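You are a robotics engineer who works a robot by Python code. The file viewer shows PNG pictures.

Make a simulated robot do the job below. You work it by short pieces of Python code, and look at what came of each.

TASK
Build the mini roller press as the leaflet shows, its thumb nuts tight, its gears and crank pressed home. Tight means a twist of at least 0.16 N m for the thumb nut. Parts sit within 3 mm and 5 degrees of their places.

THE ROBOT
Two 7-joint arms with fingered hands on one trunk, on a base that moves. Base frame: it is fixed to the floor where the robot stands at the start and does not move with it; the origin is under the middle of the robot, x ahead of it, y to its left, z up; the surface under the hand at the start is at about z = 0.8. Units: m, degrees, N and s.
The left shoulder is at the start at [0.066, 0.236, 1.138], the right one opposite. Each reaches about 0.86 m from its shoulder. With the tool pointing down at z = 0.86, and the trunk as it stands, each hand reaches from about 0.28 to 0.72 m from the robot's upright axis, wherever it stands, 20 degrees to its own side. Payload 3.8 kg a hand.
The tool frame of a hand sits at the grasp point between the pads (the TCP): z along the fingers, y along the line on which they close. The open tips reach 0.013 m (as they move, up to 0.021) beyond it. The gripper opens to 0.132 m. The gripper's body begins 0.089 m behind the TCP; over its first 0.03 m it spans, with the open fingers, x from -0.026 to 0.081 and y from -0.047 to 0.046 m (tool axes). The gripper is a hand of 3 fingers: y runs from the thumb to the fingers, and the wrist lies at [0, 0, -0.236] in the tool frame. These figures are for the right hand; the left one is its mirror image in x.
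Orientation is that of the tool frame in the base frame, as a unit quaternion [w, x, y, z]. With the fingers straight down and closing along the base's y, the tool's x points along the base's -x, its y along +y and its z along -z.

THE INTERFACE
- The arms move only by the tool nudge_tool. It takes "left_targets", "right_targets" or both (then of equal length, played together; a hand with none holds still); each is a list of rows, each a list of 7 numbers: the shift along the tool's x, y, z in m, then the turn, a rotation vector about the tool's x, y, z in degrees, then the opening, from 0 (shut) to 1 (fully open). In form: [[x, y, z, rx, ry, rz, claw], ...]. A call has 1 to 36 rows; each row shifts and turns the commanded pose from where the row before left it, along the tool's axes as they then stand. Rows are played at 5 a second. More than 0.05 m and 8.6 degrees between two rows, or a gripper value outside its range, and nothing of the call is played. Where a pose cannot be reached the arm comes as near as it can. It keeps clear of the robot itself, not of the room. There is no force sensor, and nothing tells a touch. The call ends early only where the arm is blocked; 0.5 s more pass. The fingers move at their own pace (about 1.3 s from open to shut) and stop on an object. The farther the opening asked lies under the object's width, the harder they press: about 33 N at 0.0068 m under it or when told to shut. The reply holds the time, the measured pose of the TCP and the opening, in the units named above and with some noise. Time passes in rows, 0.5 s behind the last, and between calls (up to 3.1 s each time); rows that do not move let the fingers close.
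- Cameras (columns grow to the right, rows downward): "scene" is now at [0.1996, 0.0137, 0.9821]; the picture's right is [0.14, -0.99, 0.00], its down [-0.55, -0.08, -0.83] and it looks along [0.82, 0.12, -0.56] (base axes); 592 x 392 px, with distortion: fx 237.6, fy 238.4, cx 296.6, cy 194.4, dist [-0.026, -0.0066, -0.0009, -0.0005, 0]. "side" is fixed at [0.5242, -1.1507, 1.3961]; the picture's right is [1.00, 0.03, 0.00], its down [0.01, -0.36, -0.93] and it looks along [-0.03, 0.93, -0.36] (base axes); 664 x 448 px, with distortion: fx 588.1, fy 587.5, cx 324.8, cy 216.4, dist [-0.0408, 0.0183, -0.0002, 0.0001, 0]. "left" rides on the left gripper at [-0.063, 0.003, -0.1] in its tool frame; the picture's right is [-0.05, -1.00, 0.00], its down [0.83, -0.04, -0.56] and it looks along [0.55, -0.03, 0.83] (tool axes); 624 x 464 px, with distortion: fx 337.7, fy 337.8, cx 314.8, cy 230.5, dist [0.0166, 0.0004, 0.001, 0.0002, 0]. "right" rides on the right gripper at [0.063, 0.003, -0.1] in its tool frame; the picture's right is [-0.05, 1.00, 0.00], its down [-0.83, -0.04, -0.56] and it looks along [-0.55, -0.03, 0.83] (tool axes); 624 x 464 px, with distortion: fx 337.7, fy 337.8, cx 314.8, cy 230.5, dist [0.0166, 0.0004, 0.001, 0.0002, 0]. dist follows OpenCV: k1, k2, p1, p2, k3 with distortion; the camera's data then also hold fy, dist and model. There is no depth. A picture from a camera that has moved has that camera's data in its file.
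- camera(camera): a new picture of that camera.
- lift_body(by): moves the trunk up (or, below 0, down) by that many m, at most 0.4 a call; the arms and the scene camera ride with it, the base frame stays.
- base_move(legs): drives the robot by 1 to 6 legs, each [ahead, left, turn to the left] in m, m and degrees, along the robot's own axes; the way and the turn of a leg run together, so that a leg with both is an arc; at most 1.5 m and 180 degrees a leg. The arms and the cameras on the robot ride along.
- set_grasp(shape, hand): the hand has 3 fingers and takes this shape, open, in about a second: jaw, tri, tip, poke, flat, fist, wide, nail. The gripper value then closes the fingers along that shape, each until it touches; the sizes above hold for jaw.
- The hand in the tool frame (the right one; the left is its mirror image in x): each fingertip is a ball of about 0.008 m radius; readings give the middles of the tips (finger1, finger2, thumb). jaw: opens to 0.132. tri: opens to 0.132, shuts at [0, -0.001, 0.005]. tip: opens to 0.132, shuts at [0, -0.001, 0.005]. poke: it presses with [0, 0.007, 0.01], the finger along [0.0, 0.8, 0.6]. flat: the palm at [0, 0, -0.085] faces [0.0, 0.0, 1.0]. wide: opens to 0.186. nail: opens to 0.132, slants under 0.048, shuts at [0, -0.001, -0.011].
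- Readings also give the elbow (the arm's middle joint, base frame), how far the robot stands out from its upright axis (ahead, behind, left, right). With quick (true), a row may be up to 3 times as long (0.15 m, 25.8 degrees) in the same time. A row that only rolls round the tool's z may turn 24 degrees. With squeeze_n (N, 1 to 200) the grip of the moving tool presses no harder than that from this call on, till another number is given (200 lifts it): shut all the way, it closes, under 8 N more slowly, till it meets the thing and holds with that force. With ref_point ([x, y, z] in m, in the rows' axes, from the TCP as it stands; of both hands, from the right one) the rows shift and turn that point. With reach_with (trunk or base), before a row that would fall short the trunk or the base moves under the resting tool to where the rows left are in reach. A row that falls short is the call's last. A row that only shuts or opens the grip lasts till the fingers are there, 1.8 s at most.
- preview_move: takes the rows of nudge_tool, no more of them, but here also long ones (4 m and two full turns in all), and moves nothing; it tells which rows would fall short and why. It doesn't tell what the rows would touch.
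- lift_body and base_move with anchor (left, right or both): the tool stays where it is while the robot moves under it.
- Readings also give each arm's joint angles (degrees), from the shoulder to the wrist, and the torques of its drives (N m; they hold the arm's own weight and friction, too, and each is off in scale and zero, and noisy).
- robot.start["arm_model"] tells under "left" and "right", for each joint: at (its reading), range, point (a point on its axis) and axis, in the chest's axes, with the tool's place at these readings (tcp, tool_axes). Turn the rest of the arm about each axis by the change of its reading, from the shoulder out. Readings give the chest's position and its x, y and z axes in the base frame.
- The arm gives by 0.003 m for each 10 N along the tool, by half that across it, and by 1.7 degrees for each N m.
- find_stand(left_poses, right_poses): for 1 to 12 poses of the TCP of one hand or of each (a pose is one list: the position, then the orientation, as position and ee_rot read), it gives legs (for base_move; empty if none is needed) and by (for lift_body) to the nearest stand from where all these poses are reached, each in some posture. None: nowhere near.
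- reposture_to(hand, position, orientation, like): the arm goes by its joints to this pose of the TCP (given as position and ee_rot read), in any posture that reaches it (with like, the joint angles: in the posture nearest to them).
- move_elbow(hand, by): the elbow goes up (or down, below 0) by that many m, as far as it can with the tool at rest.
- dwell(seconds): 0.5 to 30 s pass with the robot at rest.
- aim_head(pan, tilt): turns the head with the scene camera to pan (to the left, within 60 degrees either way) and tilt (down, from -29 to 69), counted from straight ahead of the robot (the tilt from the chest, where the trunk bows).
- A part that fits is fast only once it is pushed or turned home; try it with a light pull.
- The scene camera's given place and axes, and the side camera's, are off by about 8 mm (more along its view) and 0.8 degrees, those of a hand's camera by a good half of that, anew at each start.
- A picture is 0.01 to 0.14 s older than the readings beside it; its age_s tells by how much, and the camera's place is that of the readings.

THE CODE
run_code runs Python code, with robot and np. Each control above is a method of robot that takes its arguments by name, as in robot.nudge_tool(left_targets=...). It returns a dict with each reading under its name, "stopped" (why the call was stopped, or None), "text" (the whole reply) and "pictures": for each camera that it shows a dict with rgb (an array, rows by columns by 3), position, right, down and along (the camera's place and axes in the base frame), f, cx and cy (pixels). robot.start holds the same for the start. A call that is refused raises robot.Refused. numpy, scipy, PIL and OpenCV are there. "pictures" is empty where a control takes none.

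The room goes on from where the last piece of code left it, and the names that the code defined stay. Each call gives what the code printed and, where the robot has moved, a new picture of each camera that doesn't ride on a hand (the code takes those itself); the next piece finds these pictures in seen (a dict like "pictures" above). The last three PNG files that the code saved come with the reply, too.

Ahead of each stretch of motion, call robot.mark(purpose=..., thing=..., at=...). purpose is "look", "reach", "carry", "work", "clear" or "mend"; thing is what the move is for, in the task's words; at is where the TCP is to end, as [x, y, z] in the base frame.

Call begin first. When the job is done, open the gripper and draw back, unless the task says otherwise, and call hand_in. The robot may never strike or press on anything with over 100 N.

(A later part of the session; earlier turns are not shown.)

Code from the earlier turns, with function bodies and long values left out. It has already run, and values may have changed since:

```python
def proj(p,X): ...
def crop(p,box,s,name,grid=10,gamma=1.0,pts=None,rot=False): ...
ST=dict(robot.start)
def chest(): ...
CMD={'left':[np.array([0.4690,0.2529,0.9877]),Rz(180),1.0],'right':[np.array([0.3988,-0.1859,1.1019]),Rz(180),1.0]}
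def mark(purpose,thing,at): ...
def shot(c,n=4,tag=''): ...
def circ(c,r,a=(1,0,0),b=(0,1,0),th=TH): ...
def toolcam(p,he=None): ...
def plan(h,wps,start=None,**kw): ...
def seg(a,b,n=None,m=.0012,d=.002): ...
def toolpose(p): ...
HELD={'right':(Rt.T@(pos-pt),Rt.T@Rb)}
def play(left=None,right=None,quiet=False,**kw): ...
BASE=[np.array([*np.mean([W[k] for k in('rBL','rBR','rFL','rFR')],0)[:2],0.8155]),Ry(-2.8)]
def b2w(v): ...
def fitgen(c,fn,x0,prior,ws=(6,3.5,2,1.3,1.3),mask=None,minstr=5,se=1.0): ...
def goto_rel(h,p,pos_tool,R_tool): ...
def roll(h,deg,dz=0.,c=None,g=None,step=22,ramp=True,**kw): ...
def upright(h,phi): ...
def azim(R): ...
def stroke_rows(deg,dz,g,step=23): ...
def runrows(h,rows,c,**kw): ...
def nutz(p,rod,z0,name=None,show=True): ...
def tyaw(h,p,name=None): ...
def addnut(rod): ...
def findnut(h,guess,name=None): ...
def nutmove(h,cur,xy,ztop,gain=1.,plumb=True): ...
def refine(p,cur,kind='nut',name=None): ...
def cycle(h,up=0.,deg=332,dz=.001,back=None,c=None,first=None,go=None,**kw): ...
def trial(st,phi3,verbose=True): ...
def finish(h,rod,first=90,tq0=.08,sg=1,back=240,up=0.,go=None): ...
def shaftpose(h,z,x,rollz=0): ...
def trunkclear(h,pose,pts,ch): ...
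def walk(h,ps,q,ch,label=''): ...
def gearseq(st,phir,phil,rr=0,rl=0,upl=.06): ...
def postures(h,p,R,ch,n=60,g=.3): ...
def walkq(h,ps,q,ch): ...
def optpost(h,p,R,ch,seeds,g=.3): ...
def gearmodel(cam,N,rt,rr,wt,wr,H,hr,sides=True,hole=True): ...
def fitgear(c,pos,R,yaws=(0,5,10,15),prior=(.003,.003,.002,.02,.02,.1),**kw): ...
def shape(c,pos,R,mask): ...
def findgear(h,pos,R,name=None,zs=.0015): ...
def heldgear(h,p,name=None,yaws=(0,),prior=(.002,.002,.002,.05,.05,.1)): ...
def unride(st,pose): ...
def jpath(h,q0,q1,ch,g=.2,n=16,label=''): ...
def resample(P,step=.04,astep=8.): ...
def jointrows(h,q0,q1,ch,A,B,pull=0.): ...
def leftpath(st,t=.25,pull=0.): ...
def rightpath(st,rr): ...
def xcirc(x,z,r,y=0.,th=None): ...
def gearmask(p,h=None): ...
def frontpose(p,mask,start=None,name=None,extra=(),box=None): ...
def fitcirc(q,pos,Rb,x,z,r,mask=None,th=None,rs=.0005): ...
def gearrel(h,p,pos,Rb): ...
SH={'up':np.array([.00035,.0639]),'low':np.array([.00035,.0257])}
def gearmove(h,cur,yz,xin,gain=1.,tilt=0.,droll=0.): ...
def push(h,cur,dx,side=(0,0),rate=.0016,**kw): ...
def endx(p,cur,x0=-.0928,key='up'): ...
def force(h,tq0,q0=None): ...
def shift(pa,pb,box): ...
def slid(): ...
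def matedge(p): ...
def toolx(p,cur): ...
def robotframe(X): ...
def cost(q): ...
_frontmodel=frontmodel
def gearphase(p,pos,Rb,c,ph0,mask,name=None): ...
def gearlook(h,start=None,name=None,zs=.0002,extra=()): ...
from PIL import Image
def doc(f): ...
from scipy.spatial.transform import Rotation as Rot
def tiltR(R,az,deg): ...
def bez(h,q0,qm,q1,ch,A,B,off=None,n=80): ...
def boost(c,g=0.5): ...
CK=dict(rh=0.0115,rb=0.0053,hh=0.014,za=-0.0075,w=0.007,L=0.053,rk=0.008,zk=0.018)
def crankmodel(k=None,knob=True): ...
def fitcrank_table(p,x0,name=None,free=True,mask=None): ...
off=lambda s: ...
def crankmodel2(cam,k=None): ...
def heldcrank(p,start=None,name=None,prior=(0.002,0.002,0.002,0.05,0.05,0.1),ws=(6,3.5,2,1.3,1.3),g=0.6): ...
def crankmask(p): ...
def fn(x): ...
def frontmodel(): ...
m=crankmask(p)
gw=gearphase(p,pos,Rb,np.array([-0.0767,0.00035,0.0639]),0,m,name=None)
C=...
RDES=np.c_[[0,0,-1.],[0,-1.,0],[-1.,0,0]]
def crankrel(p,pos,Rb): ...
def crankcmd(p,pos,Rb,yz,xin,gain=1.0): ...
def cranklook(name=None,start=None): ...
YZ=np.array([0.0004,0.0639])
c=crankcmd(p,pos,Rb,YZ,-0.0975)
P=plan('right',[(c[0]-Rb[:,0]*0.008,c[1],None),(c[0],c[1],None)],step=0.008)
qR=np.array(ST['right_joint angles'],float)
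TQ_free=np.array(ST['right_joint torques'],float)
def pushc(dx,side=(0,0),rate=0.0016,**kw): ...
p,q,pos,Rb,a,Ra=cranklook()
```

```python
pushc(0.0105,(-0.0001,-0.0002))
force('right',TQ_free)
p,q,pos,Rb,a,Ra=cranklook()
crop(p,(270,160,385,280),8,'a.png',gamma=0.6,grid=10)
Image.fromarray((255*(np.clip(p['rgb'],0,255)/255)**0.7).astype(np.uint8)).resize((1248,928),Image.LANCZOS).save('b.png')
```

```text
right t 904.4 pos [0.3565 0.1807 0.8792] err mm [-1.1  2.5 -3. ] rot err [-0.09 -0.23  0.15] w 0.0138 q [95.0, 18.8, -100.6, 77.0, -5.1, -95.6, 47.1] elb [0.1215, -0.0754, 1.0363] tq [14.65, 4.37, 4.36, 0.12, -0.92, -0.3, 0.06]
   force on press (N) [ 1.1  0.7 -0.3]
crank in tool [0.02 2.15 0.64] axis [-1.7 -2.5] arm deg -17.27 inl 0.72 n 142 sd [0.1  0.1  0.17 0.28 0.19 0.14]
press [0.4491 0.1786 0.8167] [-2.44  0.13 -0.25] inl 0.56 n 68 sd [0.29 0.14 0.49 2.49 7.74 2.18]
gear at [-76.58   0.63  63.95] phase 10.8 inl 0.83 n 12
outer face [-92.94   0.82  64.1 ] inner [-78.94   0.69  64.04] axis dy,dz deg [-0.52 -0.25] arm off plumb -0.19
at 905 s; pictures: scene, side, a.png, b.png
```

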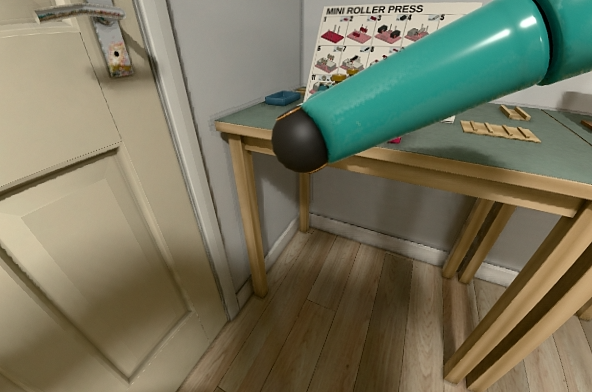

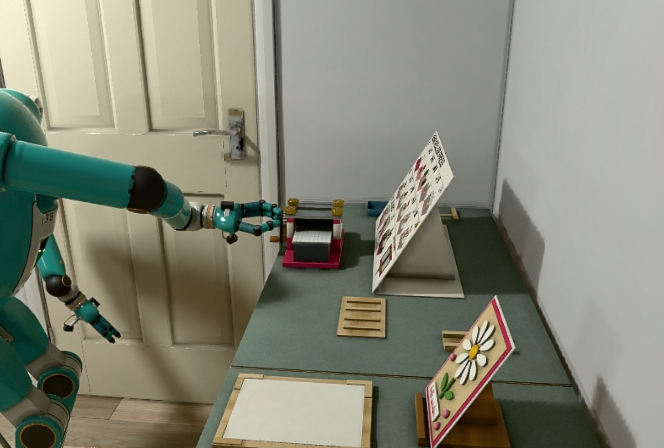

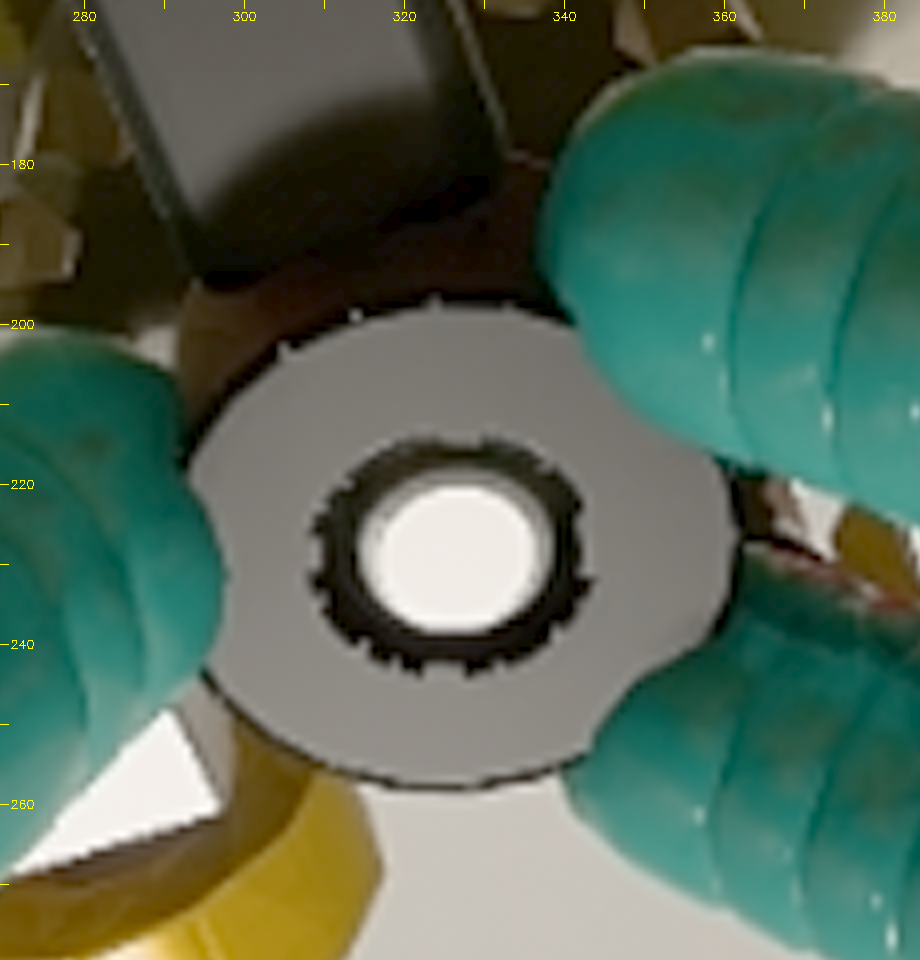

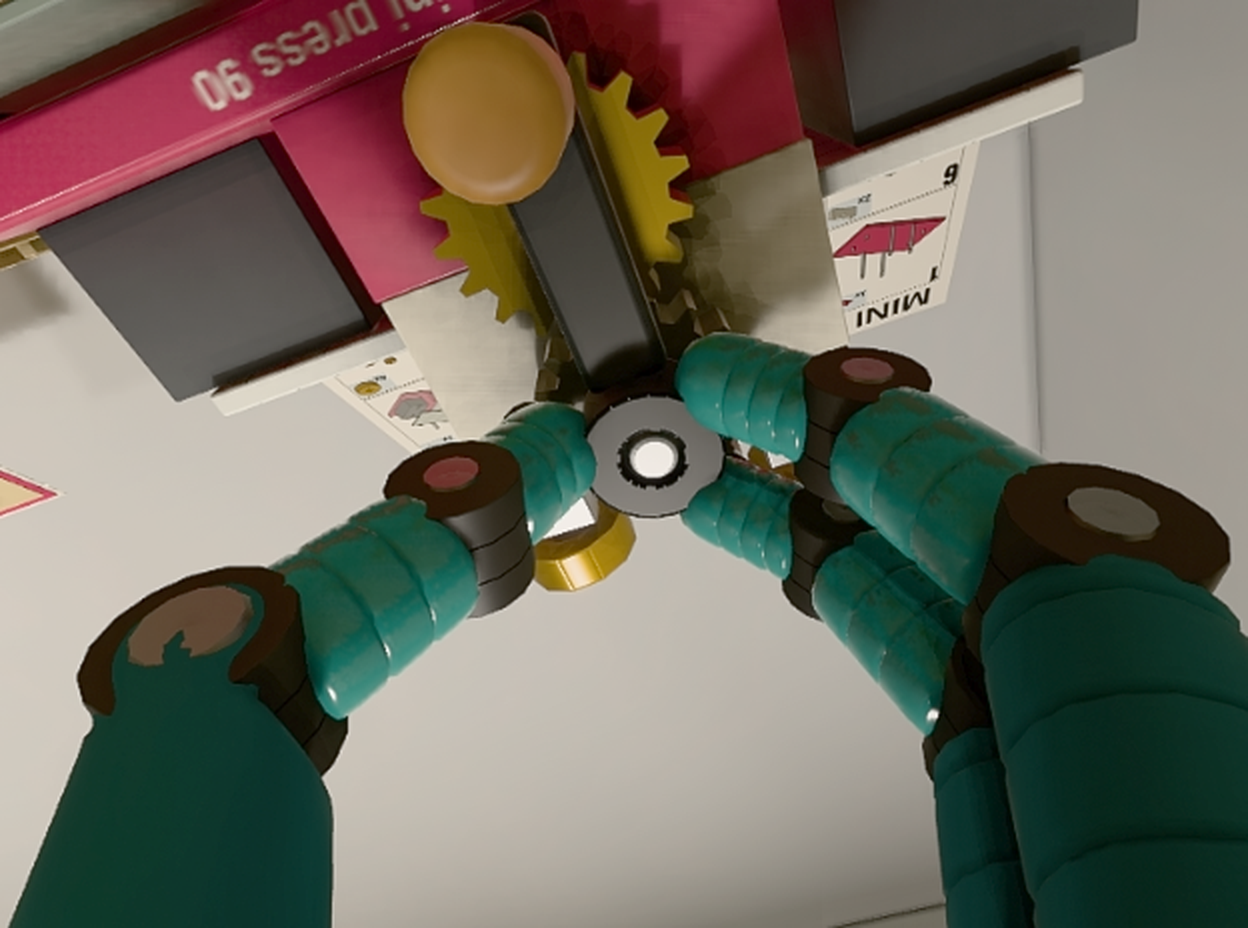

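```python
def protr(p):
    # shaft end's depth along the hub's axis, from the hub's outer face (+ = stands out)
    c=toolcam(p); hp,hR=HELD['right']
    def fn(x):
        X,T=circ((0,x[1],x[0]),x[2],th=np.radians(np.arange(0,360,12))); return X@hR.T+hp,T@hR.T
    best=None
    for z0 in (-0.001,0,0.001,0.002,0.003):
        x,i=fitgen(c,fn,np.array([z0,0,0.0036]),np.array([0.002,0.0004,0.0002]),ws=(2.5,1.8,1.3),minstr=15)
        sc=i['inl']*i['n']
        if best is None or sc>best[0]: best=(sc,x,i)
    print('shaft end stands out %.2f mm (y %.2f r %.2f) inl %.2f n %d'%(*(best[1]*1000),best[2]['inl'],best[2]['n']))
    return best[1][0]
protr(p); PK0=p; C_contact=[CMD['right'][0].copy(),CMD['right'][1].copy()]
pushc(0.006,rate=0.001,squeeze_n=25)
force('right',TQ_free)
p,q,pos,Rb,a,Ra=cranklook(); protr(p); PK1=p
crop(p,(270,160,385,280),8,'a.png',gamma=0.6,grid=10)
Image.fromarray((255*(np.clip(p['rgb'],0,255)/255)**0.7).astype(np.uint8)).resize((1248,928),Image.LANCZOS).save('b.png')
```

```text
shaft end stands out -0.79 mm (y -0.13 r 3.91) inl 1.00 n 30
right t 909.5 pos [0.3589 0.1822 0.8801] err mm [-4.7  4.3 -2.1] rot err [ 0.05 -0.29 -0.03] w 0.0145 q [94.8, 18.7, -100.5, 76.2, -5.3, -94.9, 47.0] elb [0.1215, -0.0754, 1.0363] tq [15.34, 7.25, 4.2, -0.95, -0.89, 0.14, 0.05]
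   force on press (N) [ 7.7  2.3 -1.4]
crank in tool [-0.18  2.62 -0.36] axis [-2.4  -3.55] arm deg -18.26 inl 0.76 n 139 sd [0.1  0.1  0.16 0.27 0.19 0.15]
press [0.4502 0.179  0.8162] [-2.37  0.2  -0.11] inl 0.54 n 67 sd [0.33 0.18 0.5  2.61 8.01 2.51]
gear at [-76.43   0.79  63.94] phase 10.3 inl 0.69 n 13
outer face [-91.15   1.16  64.55] inner [-77.16   0.74  64.6 ] axis dy,dz deg [-1.71  0.21] arm off plumb -1.16
shaft end stands out 0.83 mm (y 0.01 r 3.59) inl 0.77 n 30
at 910 s; pictures: scene, side, a.png, b.png
```

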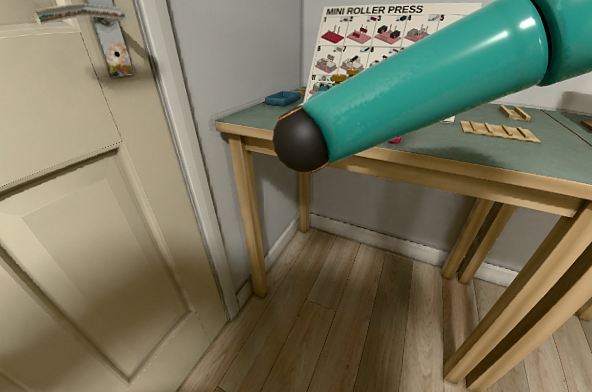

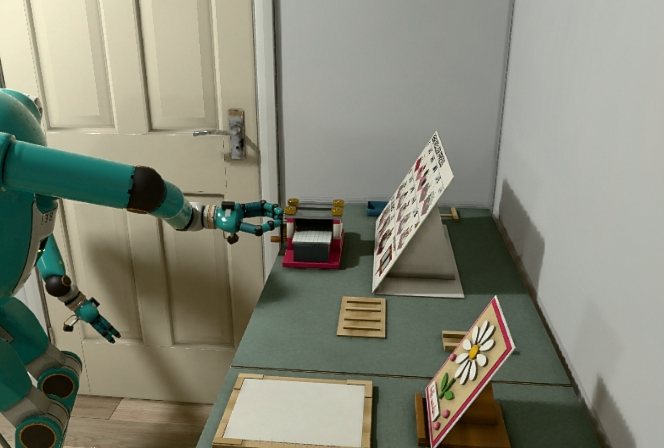

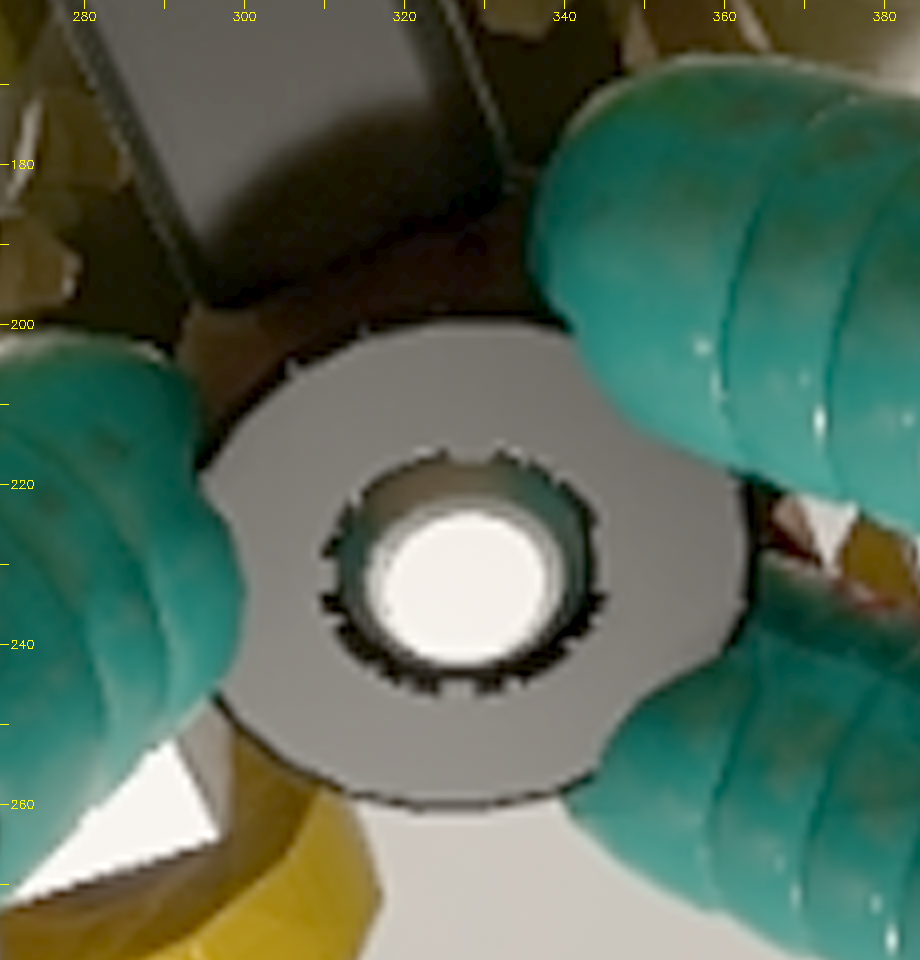

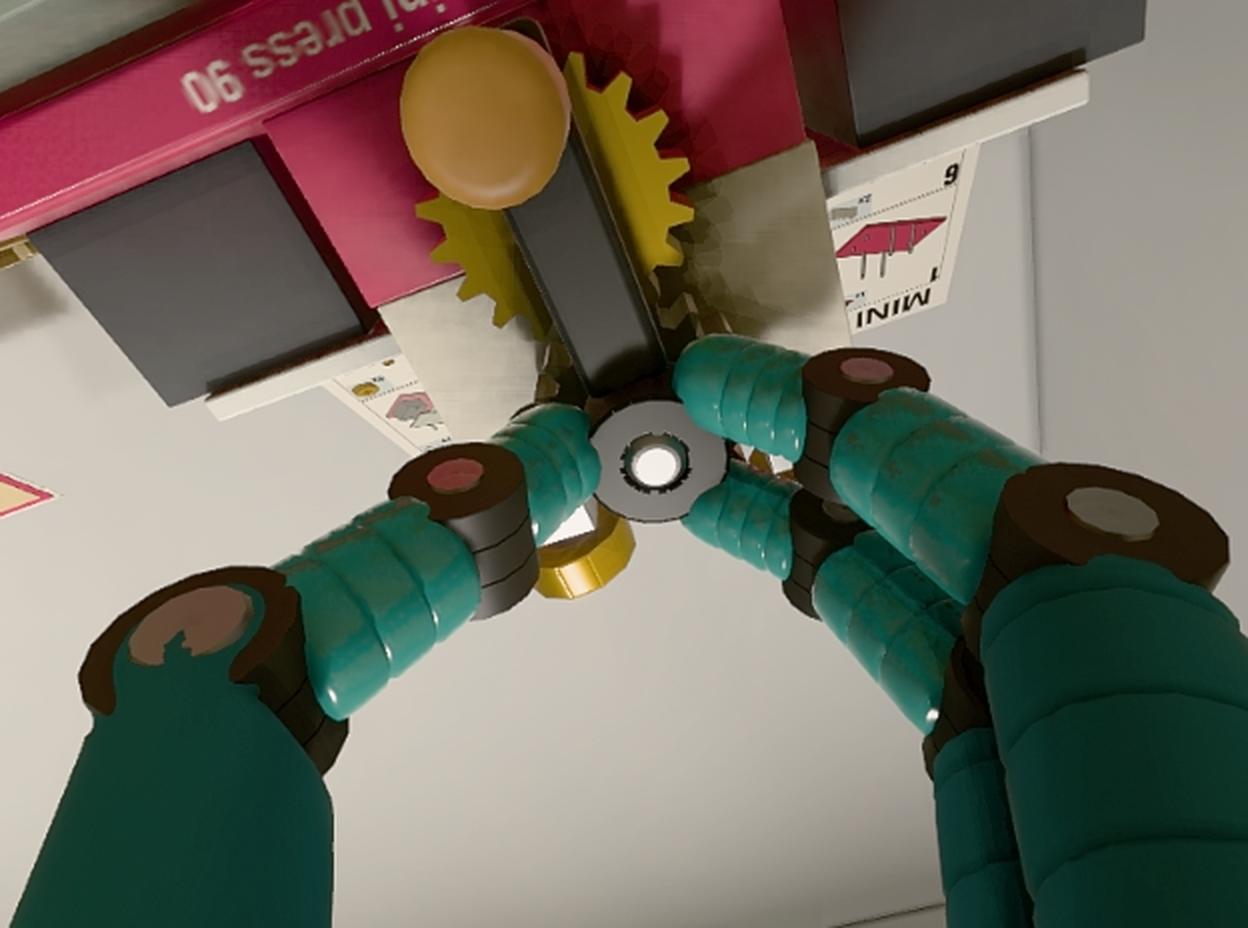

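```python
pushc(0.0035,rate=0.001)
force('right',TQ_free)
p,q,pos,Rb,a,Ra=cranklook(); protr(p); PK2=p
crop(p,(270,160,385,280),8,'a.png',gamma=0.6,grid=10)
Image.fromarray((255*(np.clip(p['rgb'],0,255)/255)**0.7).astype(np.uint8)).resize((1248,928),Image.LANCZOS).save('b.png')
print(slid())
```

```text
right t 910.4 pos [0.3595 0.1817 0.8793] err mm [-7.6  4.  -2.9] rot err [ 0.06 -0.31  0.13] w 0.0145 q [94.8, 18.7, -100.5, 76.0, -5.4, -94.6, 47.0] elb [0.1218, -0.0732, 1.0371] tq [14.92, 8.95, 4.11, -3.94, -0.82, 0.57, 0.07]
   force on press (N) [16.8  4.2 -3.2]
crank in tool [-0.24  2.44 -0.96] axis [-2.45 -3.55] arm deg -18.23 inl 0.83 n 139 sd [0.09 0.1  0.16 0.26 0.19 0.14]
press [0.4501 0.1783 0.8164] [-2.42  0.24 -0.08] inl 0.56 n 68 sd [0.28 0.14 0.48 2.5  7.65 2.12]
gear at [-76.43   0.59  63.78] phase 12.0 inl 0.53 n 17
outer face [-91.46   1.43  64.44] inner [-77.47   1.04  64.51] axis dy,dz deg [-1.56  0.28] arm off plumb -1.15
shaft end stands out 0.92 mm (y -0.03 r 3.56) inl 0.80 n 30
   base slid (mm, x) 0.07 image dy -0.34
0.06712646484375
at 911 s; pictures: scene, side, a.png, b.png
```

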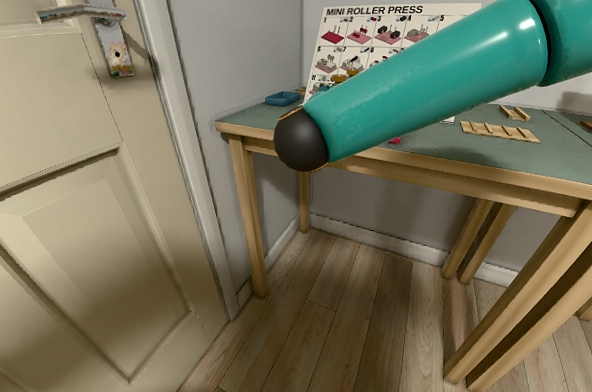

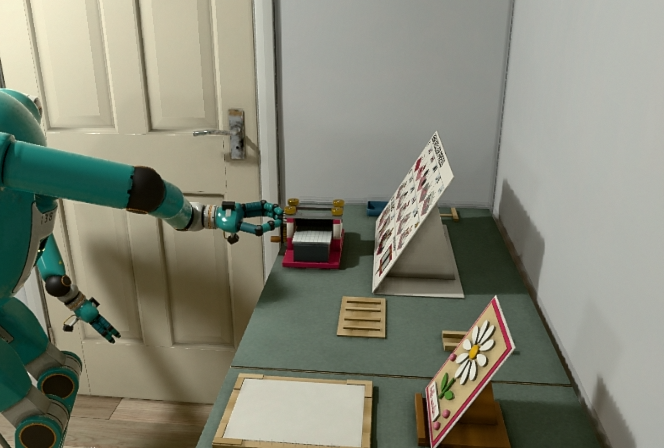

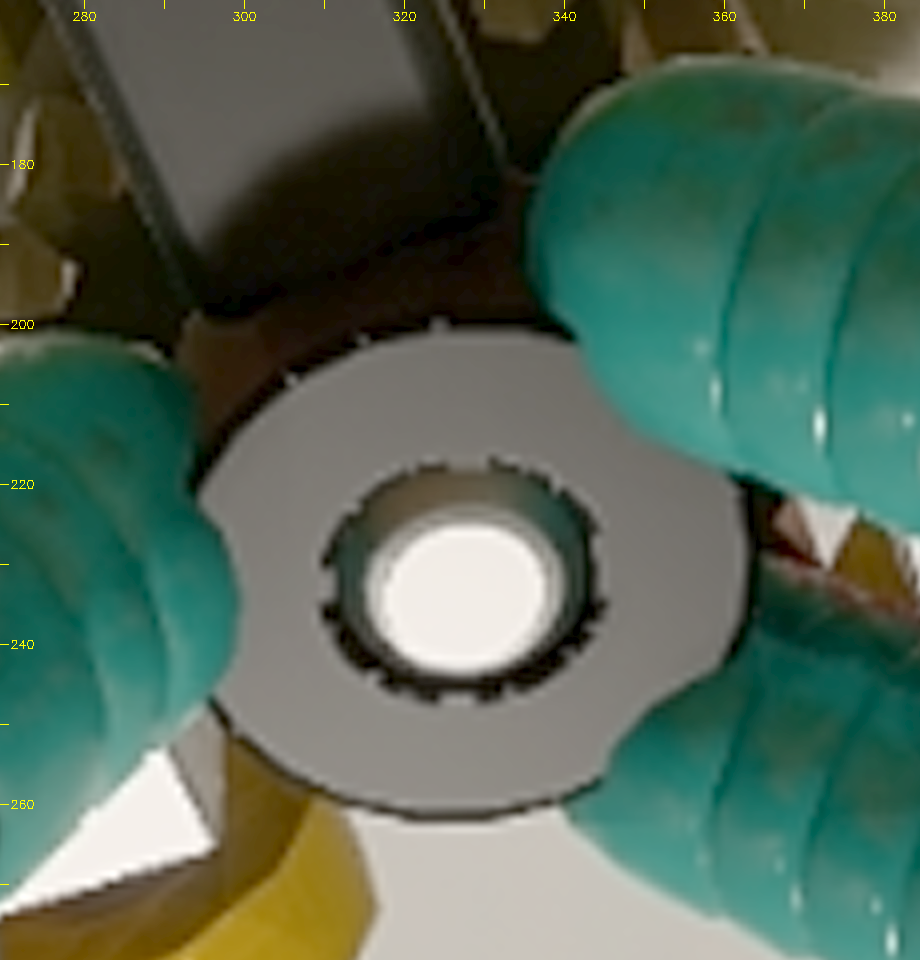

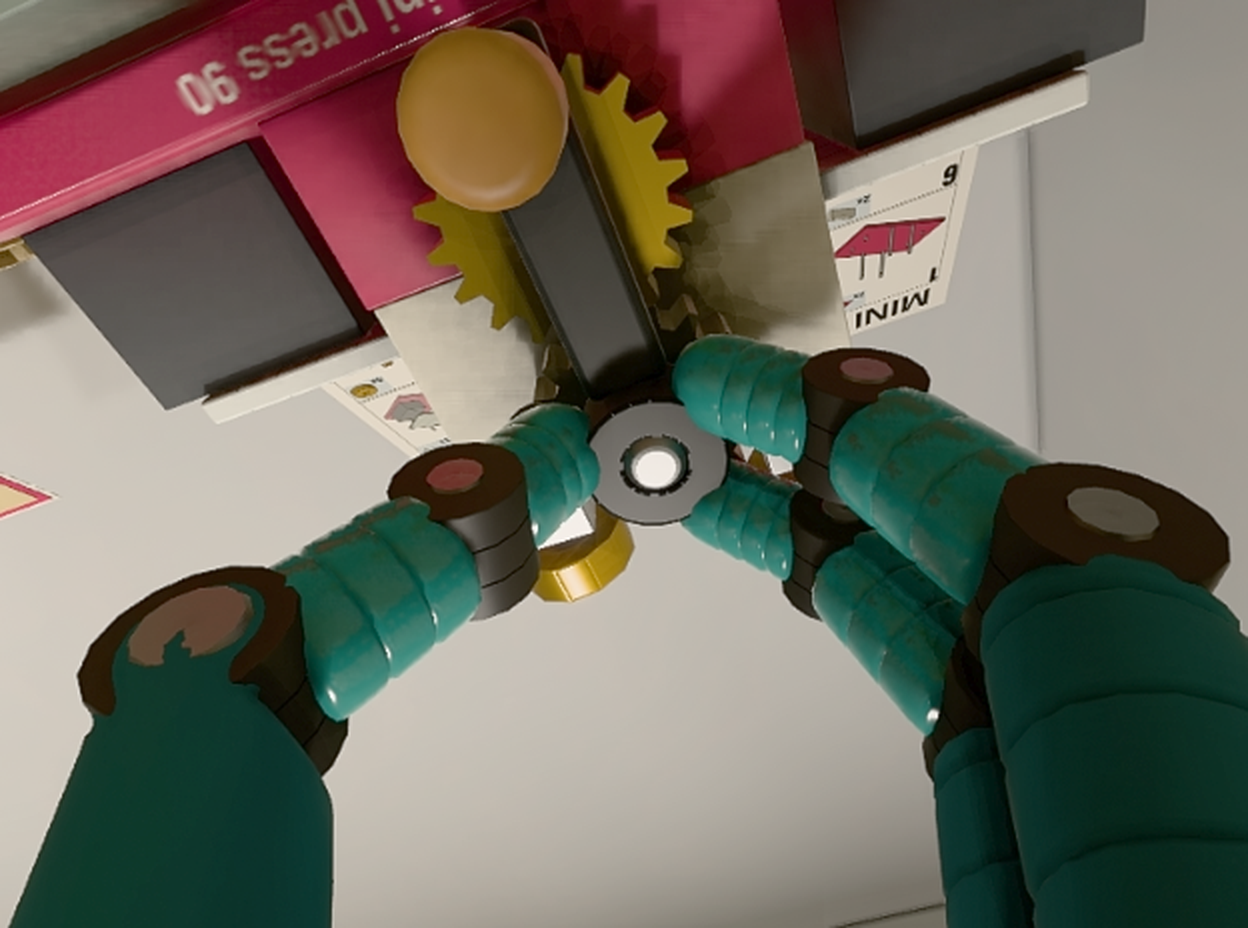

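```python
C_pressed=CMD['right'][0].copy()
pushc(-0.016,rate=0.002)
force('right',TQ_free)
p,q,pos,Rb,a,Ra=cranklook(); protr(p); PK3=p
crop(p,(270,160,385,280),8,'a.png',gamma=0.6,grid=10)
Image.fromarray((255*(np.clip(p['rgb'],0,255)/255)**0.7).astype(np.uint8)).resize((1248,928),Image.LANCZOS).save('b.png')
print(slid())
```

```text
right t 912.7 pos [0.3511 0.1813 0.8796] err mm [-0.   2.8 -2.6] rot err [ 0.07 -0.23  0.14] w 0.0143 q [94.6, 18.7, -100.2, 77.9, -5.6, -96.7, 46.6] elb [0.1234, -0.0754, 1.0345] tq [14.21, 3.53, 4.06, 1.7, -0.95, -0.3, 0.09]
   force on press (N) [-2.9  0.4 -0.1]
crank in tool [-0.24  2.91  0.28] axis [-1.78 -3.51] arm deg -18.76 inl 0.71 n 141 sd [0.11 0.09 0.17 0.29 0.19 0.14]
press [0.4504 0.1784 0.816 ] [-2.56  0.18 -0.15] inl 0.62 n 71 sd [0.31 0.15 0.51 2.62 7.99 2.32]
gear at [-76.58   0.26  63.74] phase 19.0 inl 0.73 n 22
outer face [-99.42   1.79  64.48] inner [-85.42   1.43  64.36] axis dy,dz deg [-1.5 -0.5] arm off plumb -1.65
shaft end stands out -3.97 mm (y 0.38 r 3.46) inl 0.77 n 30
   base slid (mm, x) 0.09 image dy -0.35
0.085198974609375
at 916 s; pictures: scene, side, a.png, b.png
```

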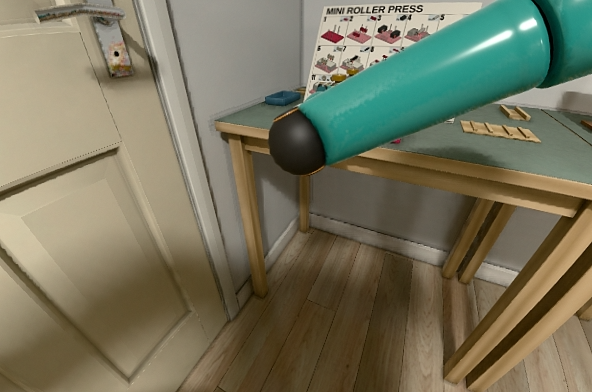

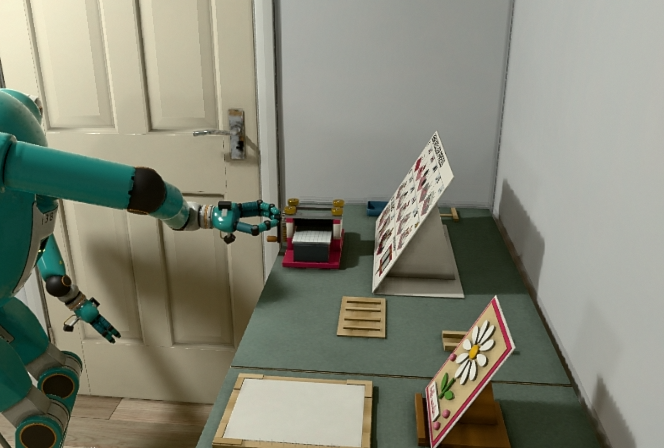

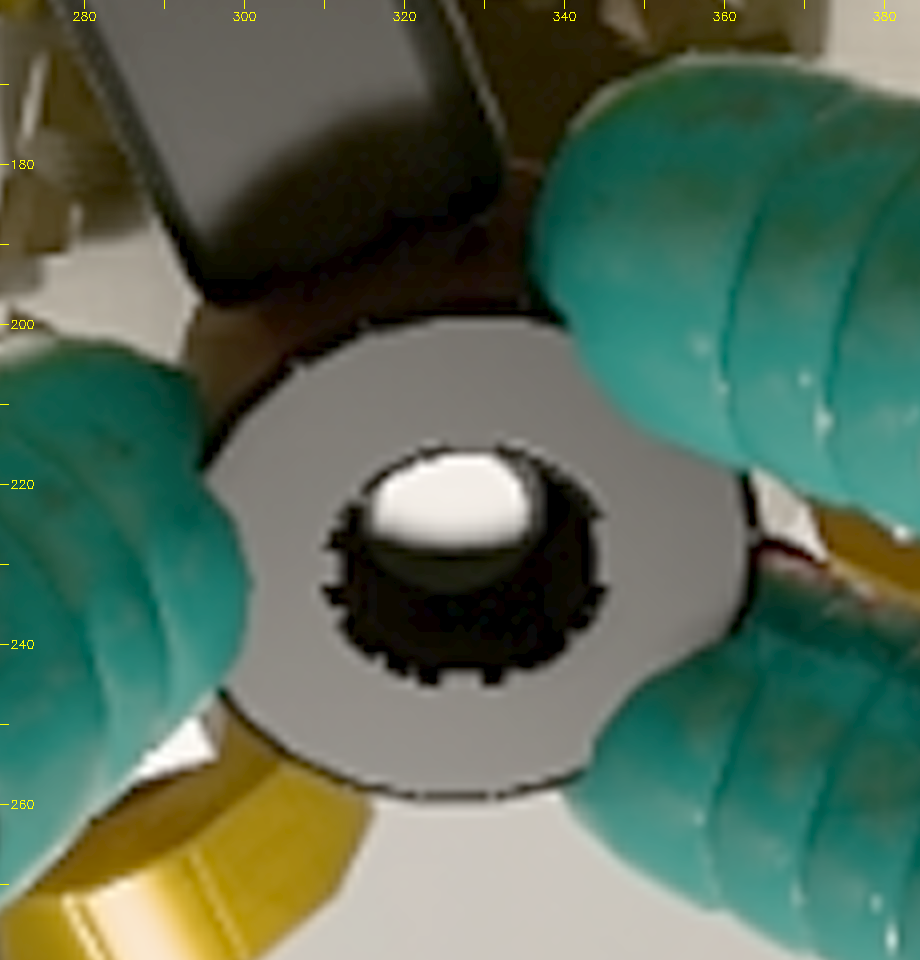

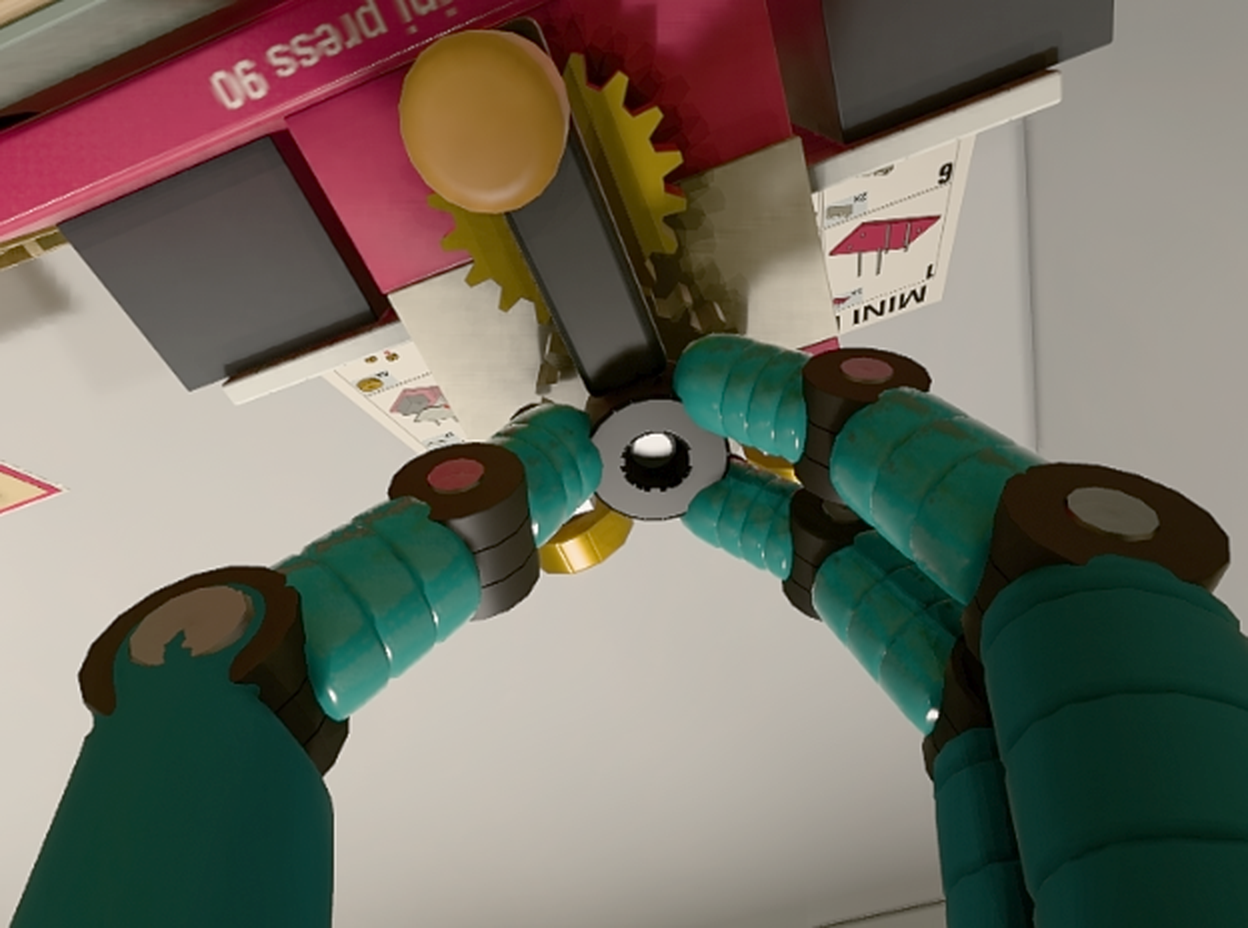

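```python
mark('mend','crank',[0.3595,0.1817,0.8793])
c=crankcmd(p,pos,Rb,YZ,-0.1005,gain=0.8)
print(BASE[1].T@(c[0]-CMD['right'][0]), np.degrees(Rot.from_matrix(c[1]@CMD['right'][1].T).as_rotvec()))
P=plan('right',[(c[0],c[1],None)],step=0.003)
play(right=P)
force('right',TQ_free)
p,q,pos,Rb,a,Ra=cranklook(); PK4=p
crop(p,(240,120,400,280),6,'a.png',gamma=0.6,grid=10)
Image.fromarray((255*(np.clip(p['rgb'],0,255)/255)**0.7).astype(np.uint8)).resize((1248,928),Image.LANCZOS).save('b.png')
```

```text
[-0.015  -0.0013 -0.0006] [ 1.3095 -0.4694  1.1886]
right t 917.6 pos [0.3348 0.18   0.8777] err mm [-1.3  2.2 -4. ] rot err [-0.08  0.2   0.25] w 0.0144 q [94.4, 19.3, -101.4, 81.5, -6.2, -98.6, 48.6] elb [0.1208, -0.0801, 1.038] tq [14.58, 5.12, 4.01, 1.26, -0.99, -0.36, 0.1]
   force on press (N) [-0.8  0.2  0.1]
crank in tool [-0.12  2.84  0.25] axis [-1.69 -3.42] arm deg -18.75 inl 0.82 n 142 sd [0.1  0.09 0.16 0.26 0.18 0.14]
press [0.4486 0.1793 0.8174] [-2.6   0.25 -0.23] inl 0.65 n 74 sd [0.35 0.17 0.53 2.81 8.46 2.79]
gear at [-77.73   0.77  64.51] phase 10.0 inl 0.93 n 30
outer face [-115.02    0.09   62.65] inner [-101.02    0.11   62.53] axis dy,dz deg [ 0.09 -0.48] arm off plumb -0.44
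at 918 s; pictures: scene, side, a.png, b.png
```

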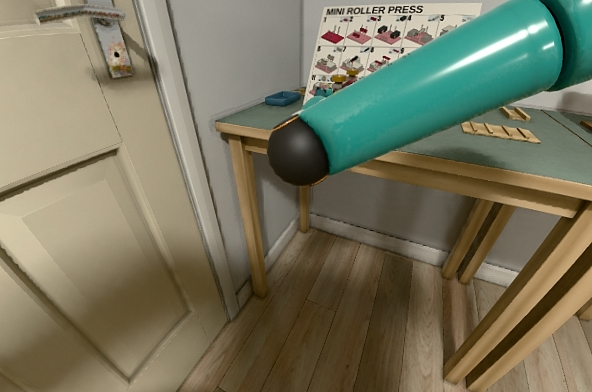

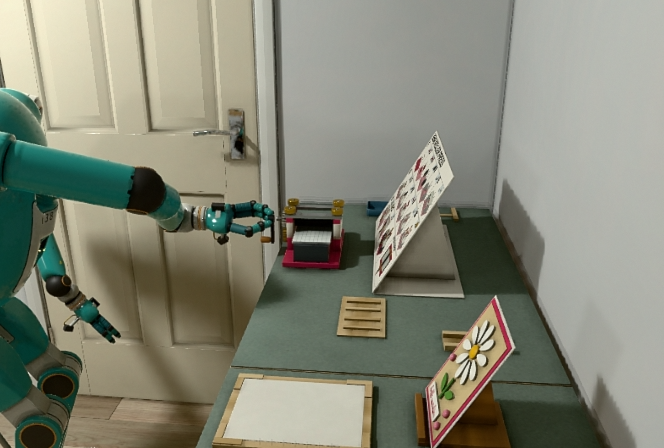

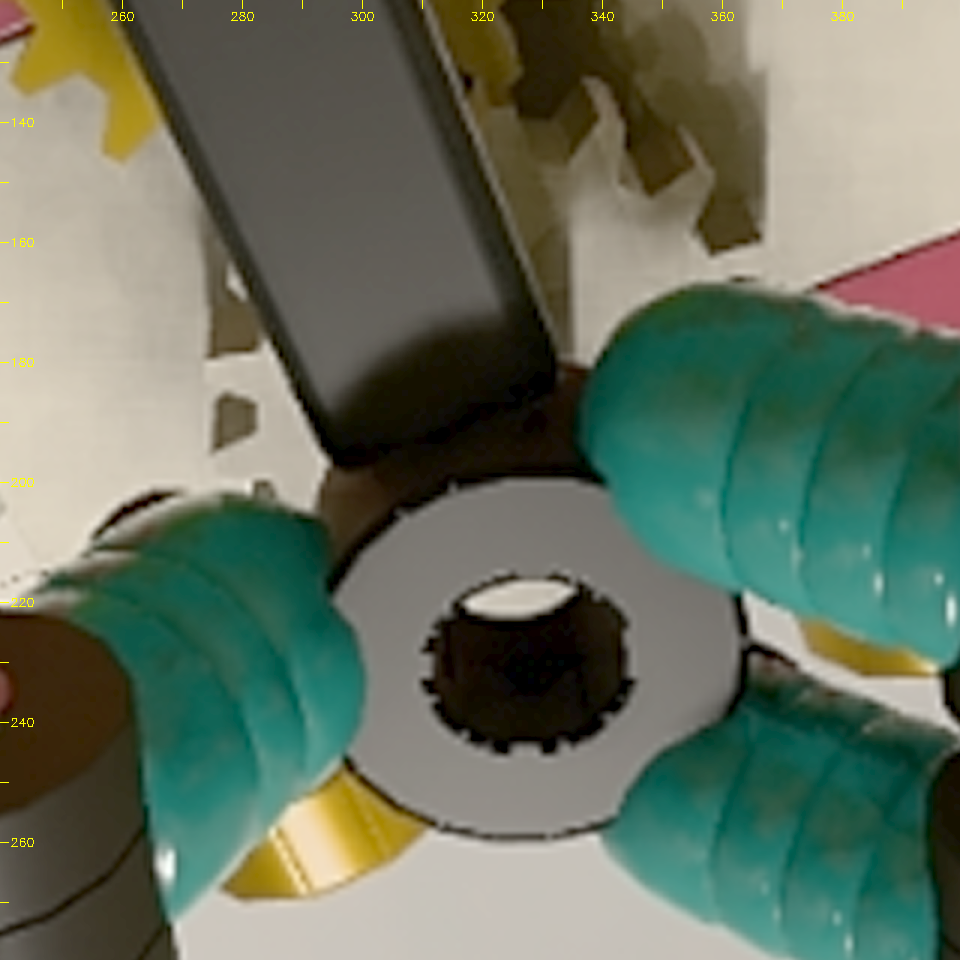

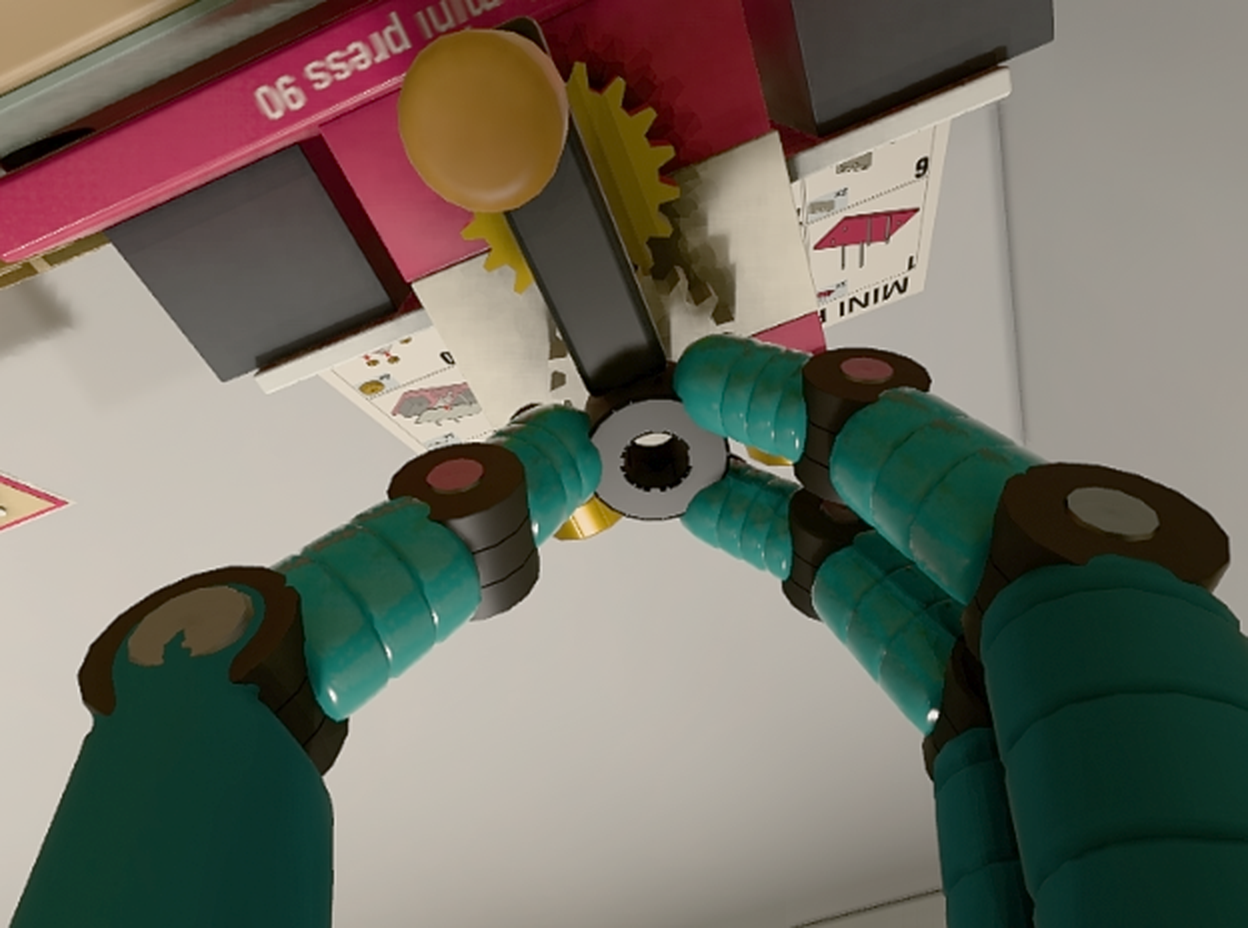

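```python
pushc(0.0042,(0.0001,0.0009),rate=0.0012)
force('right',TQ_free)
p,q,pos,Rb,a,Ra=cranklook()
TQ_free2=np.array(ST['right_joint torques'],float)
```

```text
right t 918.7 pos [0.3382 0.1808 0.8796] err mm [-2.1  3.1 -3. ] rot err [-0.08  0.2   0.25] w 0.0144 q [94.5, 19.5, -101.2, 81.1, -6.2, -98.0, 48.5] elb [0.1237, -0.0789, 1.0397] tq [13.97, 5.16, 4.14, 1.15, -1.02, -0.29, 0.12]
   force on press (N) [-0.5  0.4 -0.1]
crank in tool [-0.11  2.84  0.23] axis [-1.66 -3.42] arm deg -18.75 inl 0.79 n 142 sd [0.1  0.09 0.17 0.27 0.18 0.14]
press [0.4487 0.1783 0.815 ] [-2.6   0.02 -0.32] inl 0.58 n 74 sd [0.35 0.17 0.51 2.71 8.24 2.8 ]
gear at [-77.91   0.72  64.51] phase 10.0 inl 0.80 n 30
outer face [-110.68   -0.16   64.4 ] inner [-96.68  -0.14  64.22] axis dy,dz deg [ 0.05 -0.71] arm off plumb -0.40
at 919 s; pictures: scene, side
```

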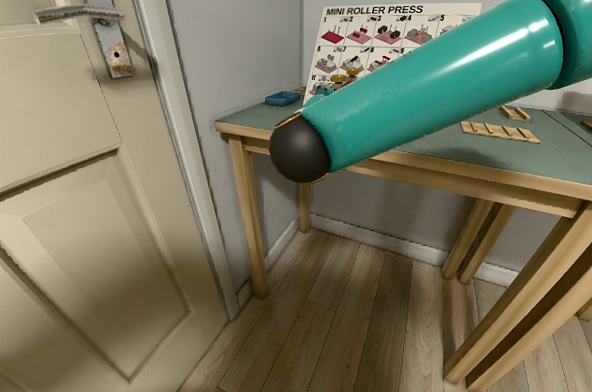

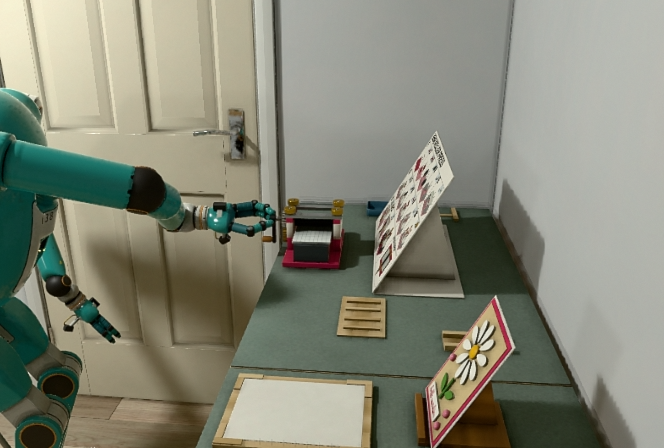

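```python
p0,R0_,g=CMD['right']
offs=[(0.0006,0.0005,-0.0002),(0.002,0.0005,-0.0003)]+[(0.002+0.0016*k,0.0005,-0.0003) for k in range(1,6)]
play(right=[(p0+BASE[1]@np.array(o),R0_,g) for o in offs])
Fv=force('right',TQ_free2)
p,q,pos,Rb,a,Ra=cranklook()
if a[0]>-0.1025:
    pushc(-0.0912-a[0]+0.0012,(0.0004-a[1],0.0640-a[2]))
    force('right',TQ_free2)
    p,q,pos,Rb,a,Ra=cranklook(); protr(p)
crop(p,(240,120,400,280),6,'a.png',gamma=0.6,grid=10)
Image.fromarray((255*(np.clip(p['rgb'],0,255)/255)**0.7).astype(np.uint8)).resize((1248,928),Image.LANCZOS).save('b.png')
```

```text
right t 920.3 pos [0.3489 0.1812 0.8799] err mm [-1.4  3.4 -2.4] rot err [-0.08  0.2   0.25] w 0.0144 q [94.5, 19.5, -101.0, 79.3, -6.3, -96.1, 48.4] elb [0.1226, -0.0802, 1.0379] tq [14.08, 5.25, 4.11, 0.97, -0.89, -0.4, 0.14]
   force on press (N) [ 0.1 -0.5 -0.1]
crank in tool [0.01 2.88 0.11] axis [-1.3  -2.63] arm deg -18.52 inl 0.73 n 141 sd [0.11 0.09 0.18 0.3  0.19 0.15]
press [0.4489 0.1784 0.8171] [-2.59  0.26 -0.11] inl 0.60 n 70 sd [0.32 0.16 0.51 2.68 8.14 2.53]
gear at [-77.58   0.5   64.38] phase 9.8 inl 0.68 n 19
outer face [-101.06    0.82   63.99] inner [-87.06   1.05  63.87] axis dy,dz deg [ 0.95 -0.5 ] arm off plumb -0.24
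right t 923.4 pos [0.3588 0.1799 0.8793] err mm [-2.5  3.1 -3. ] rot err [-0.08  0.04  0.22] w 0.0144 q [94.4, 19.7, -100.7, 77.5, -6.5, -94.2, 48.4] elb [0.1226, -0.0802, 1.0379] tq [14.58, 5.87, 4.26, -0.73, -0.79, -0.33, 0.03]
   force on press (N) [ 4.5  0.1 -0.7]
crank in tool [-0.11  2.67 -0.19] axis [-2.48 -3.96] arm deg -18.41 inl 0.81 n 134 sd [0.1  0.1  0.16 0.28 0.19 0.15]
press [0.449  0.1776 0.8163] [-2.5   0.06 -0.2 ] inl 0.57 n 67 sd [0.31 0.16 0.49 2.53 7.76 2.43]
gear at [-76.74   0.55  64.13] phase 9.6 inl 0.75 n 12
outer face [-91.25   0.3   64.55] inner [-77.26   0.12  64.59] axis dy,dz deg [-0.73  0.18] arm off plumb -0.08
shaft end stands out 0.81 mm (y 0.02 r 3.57) inl 0.77 n 30
at 924 s; pictures: scene, side, a.png, b.png
```

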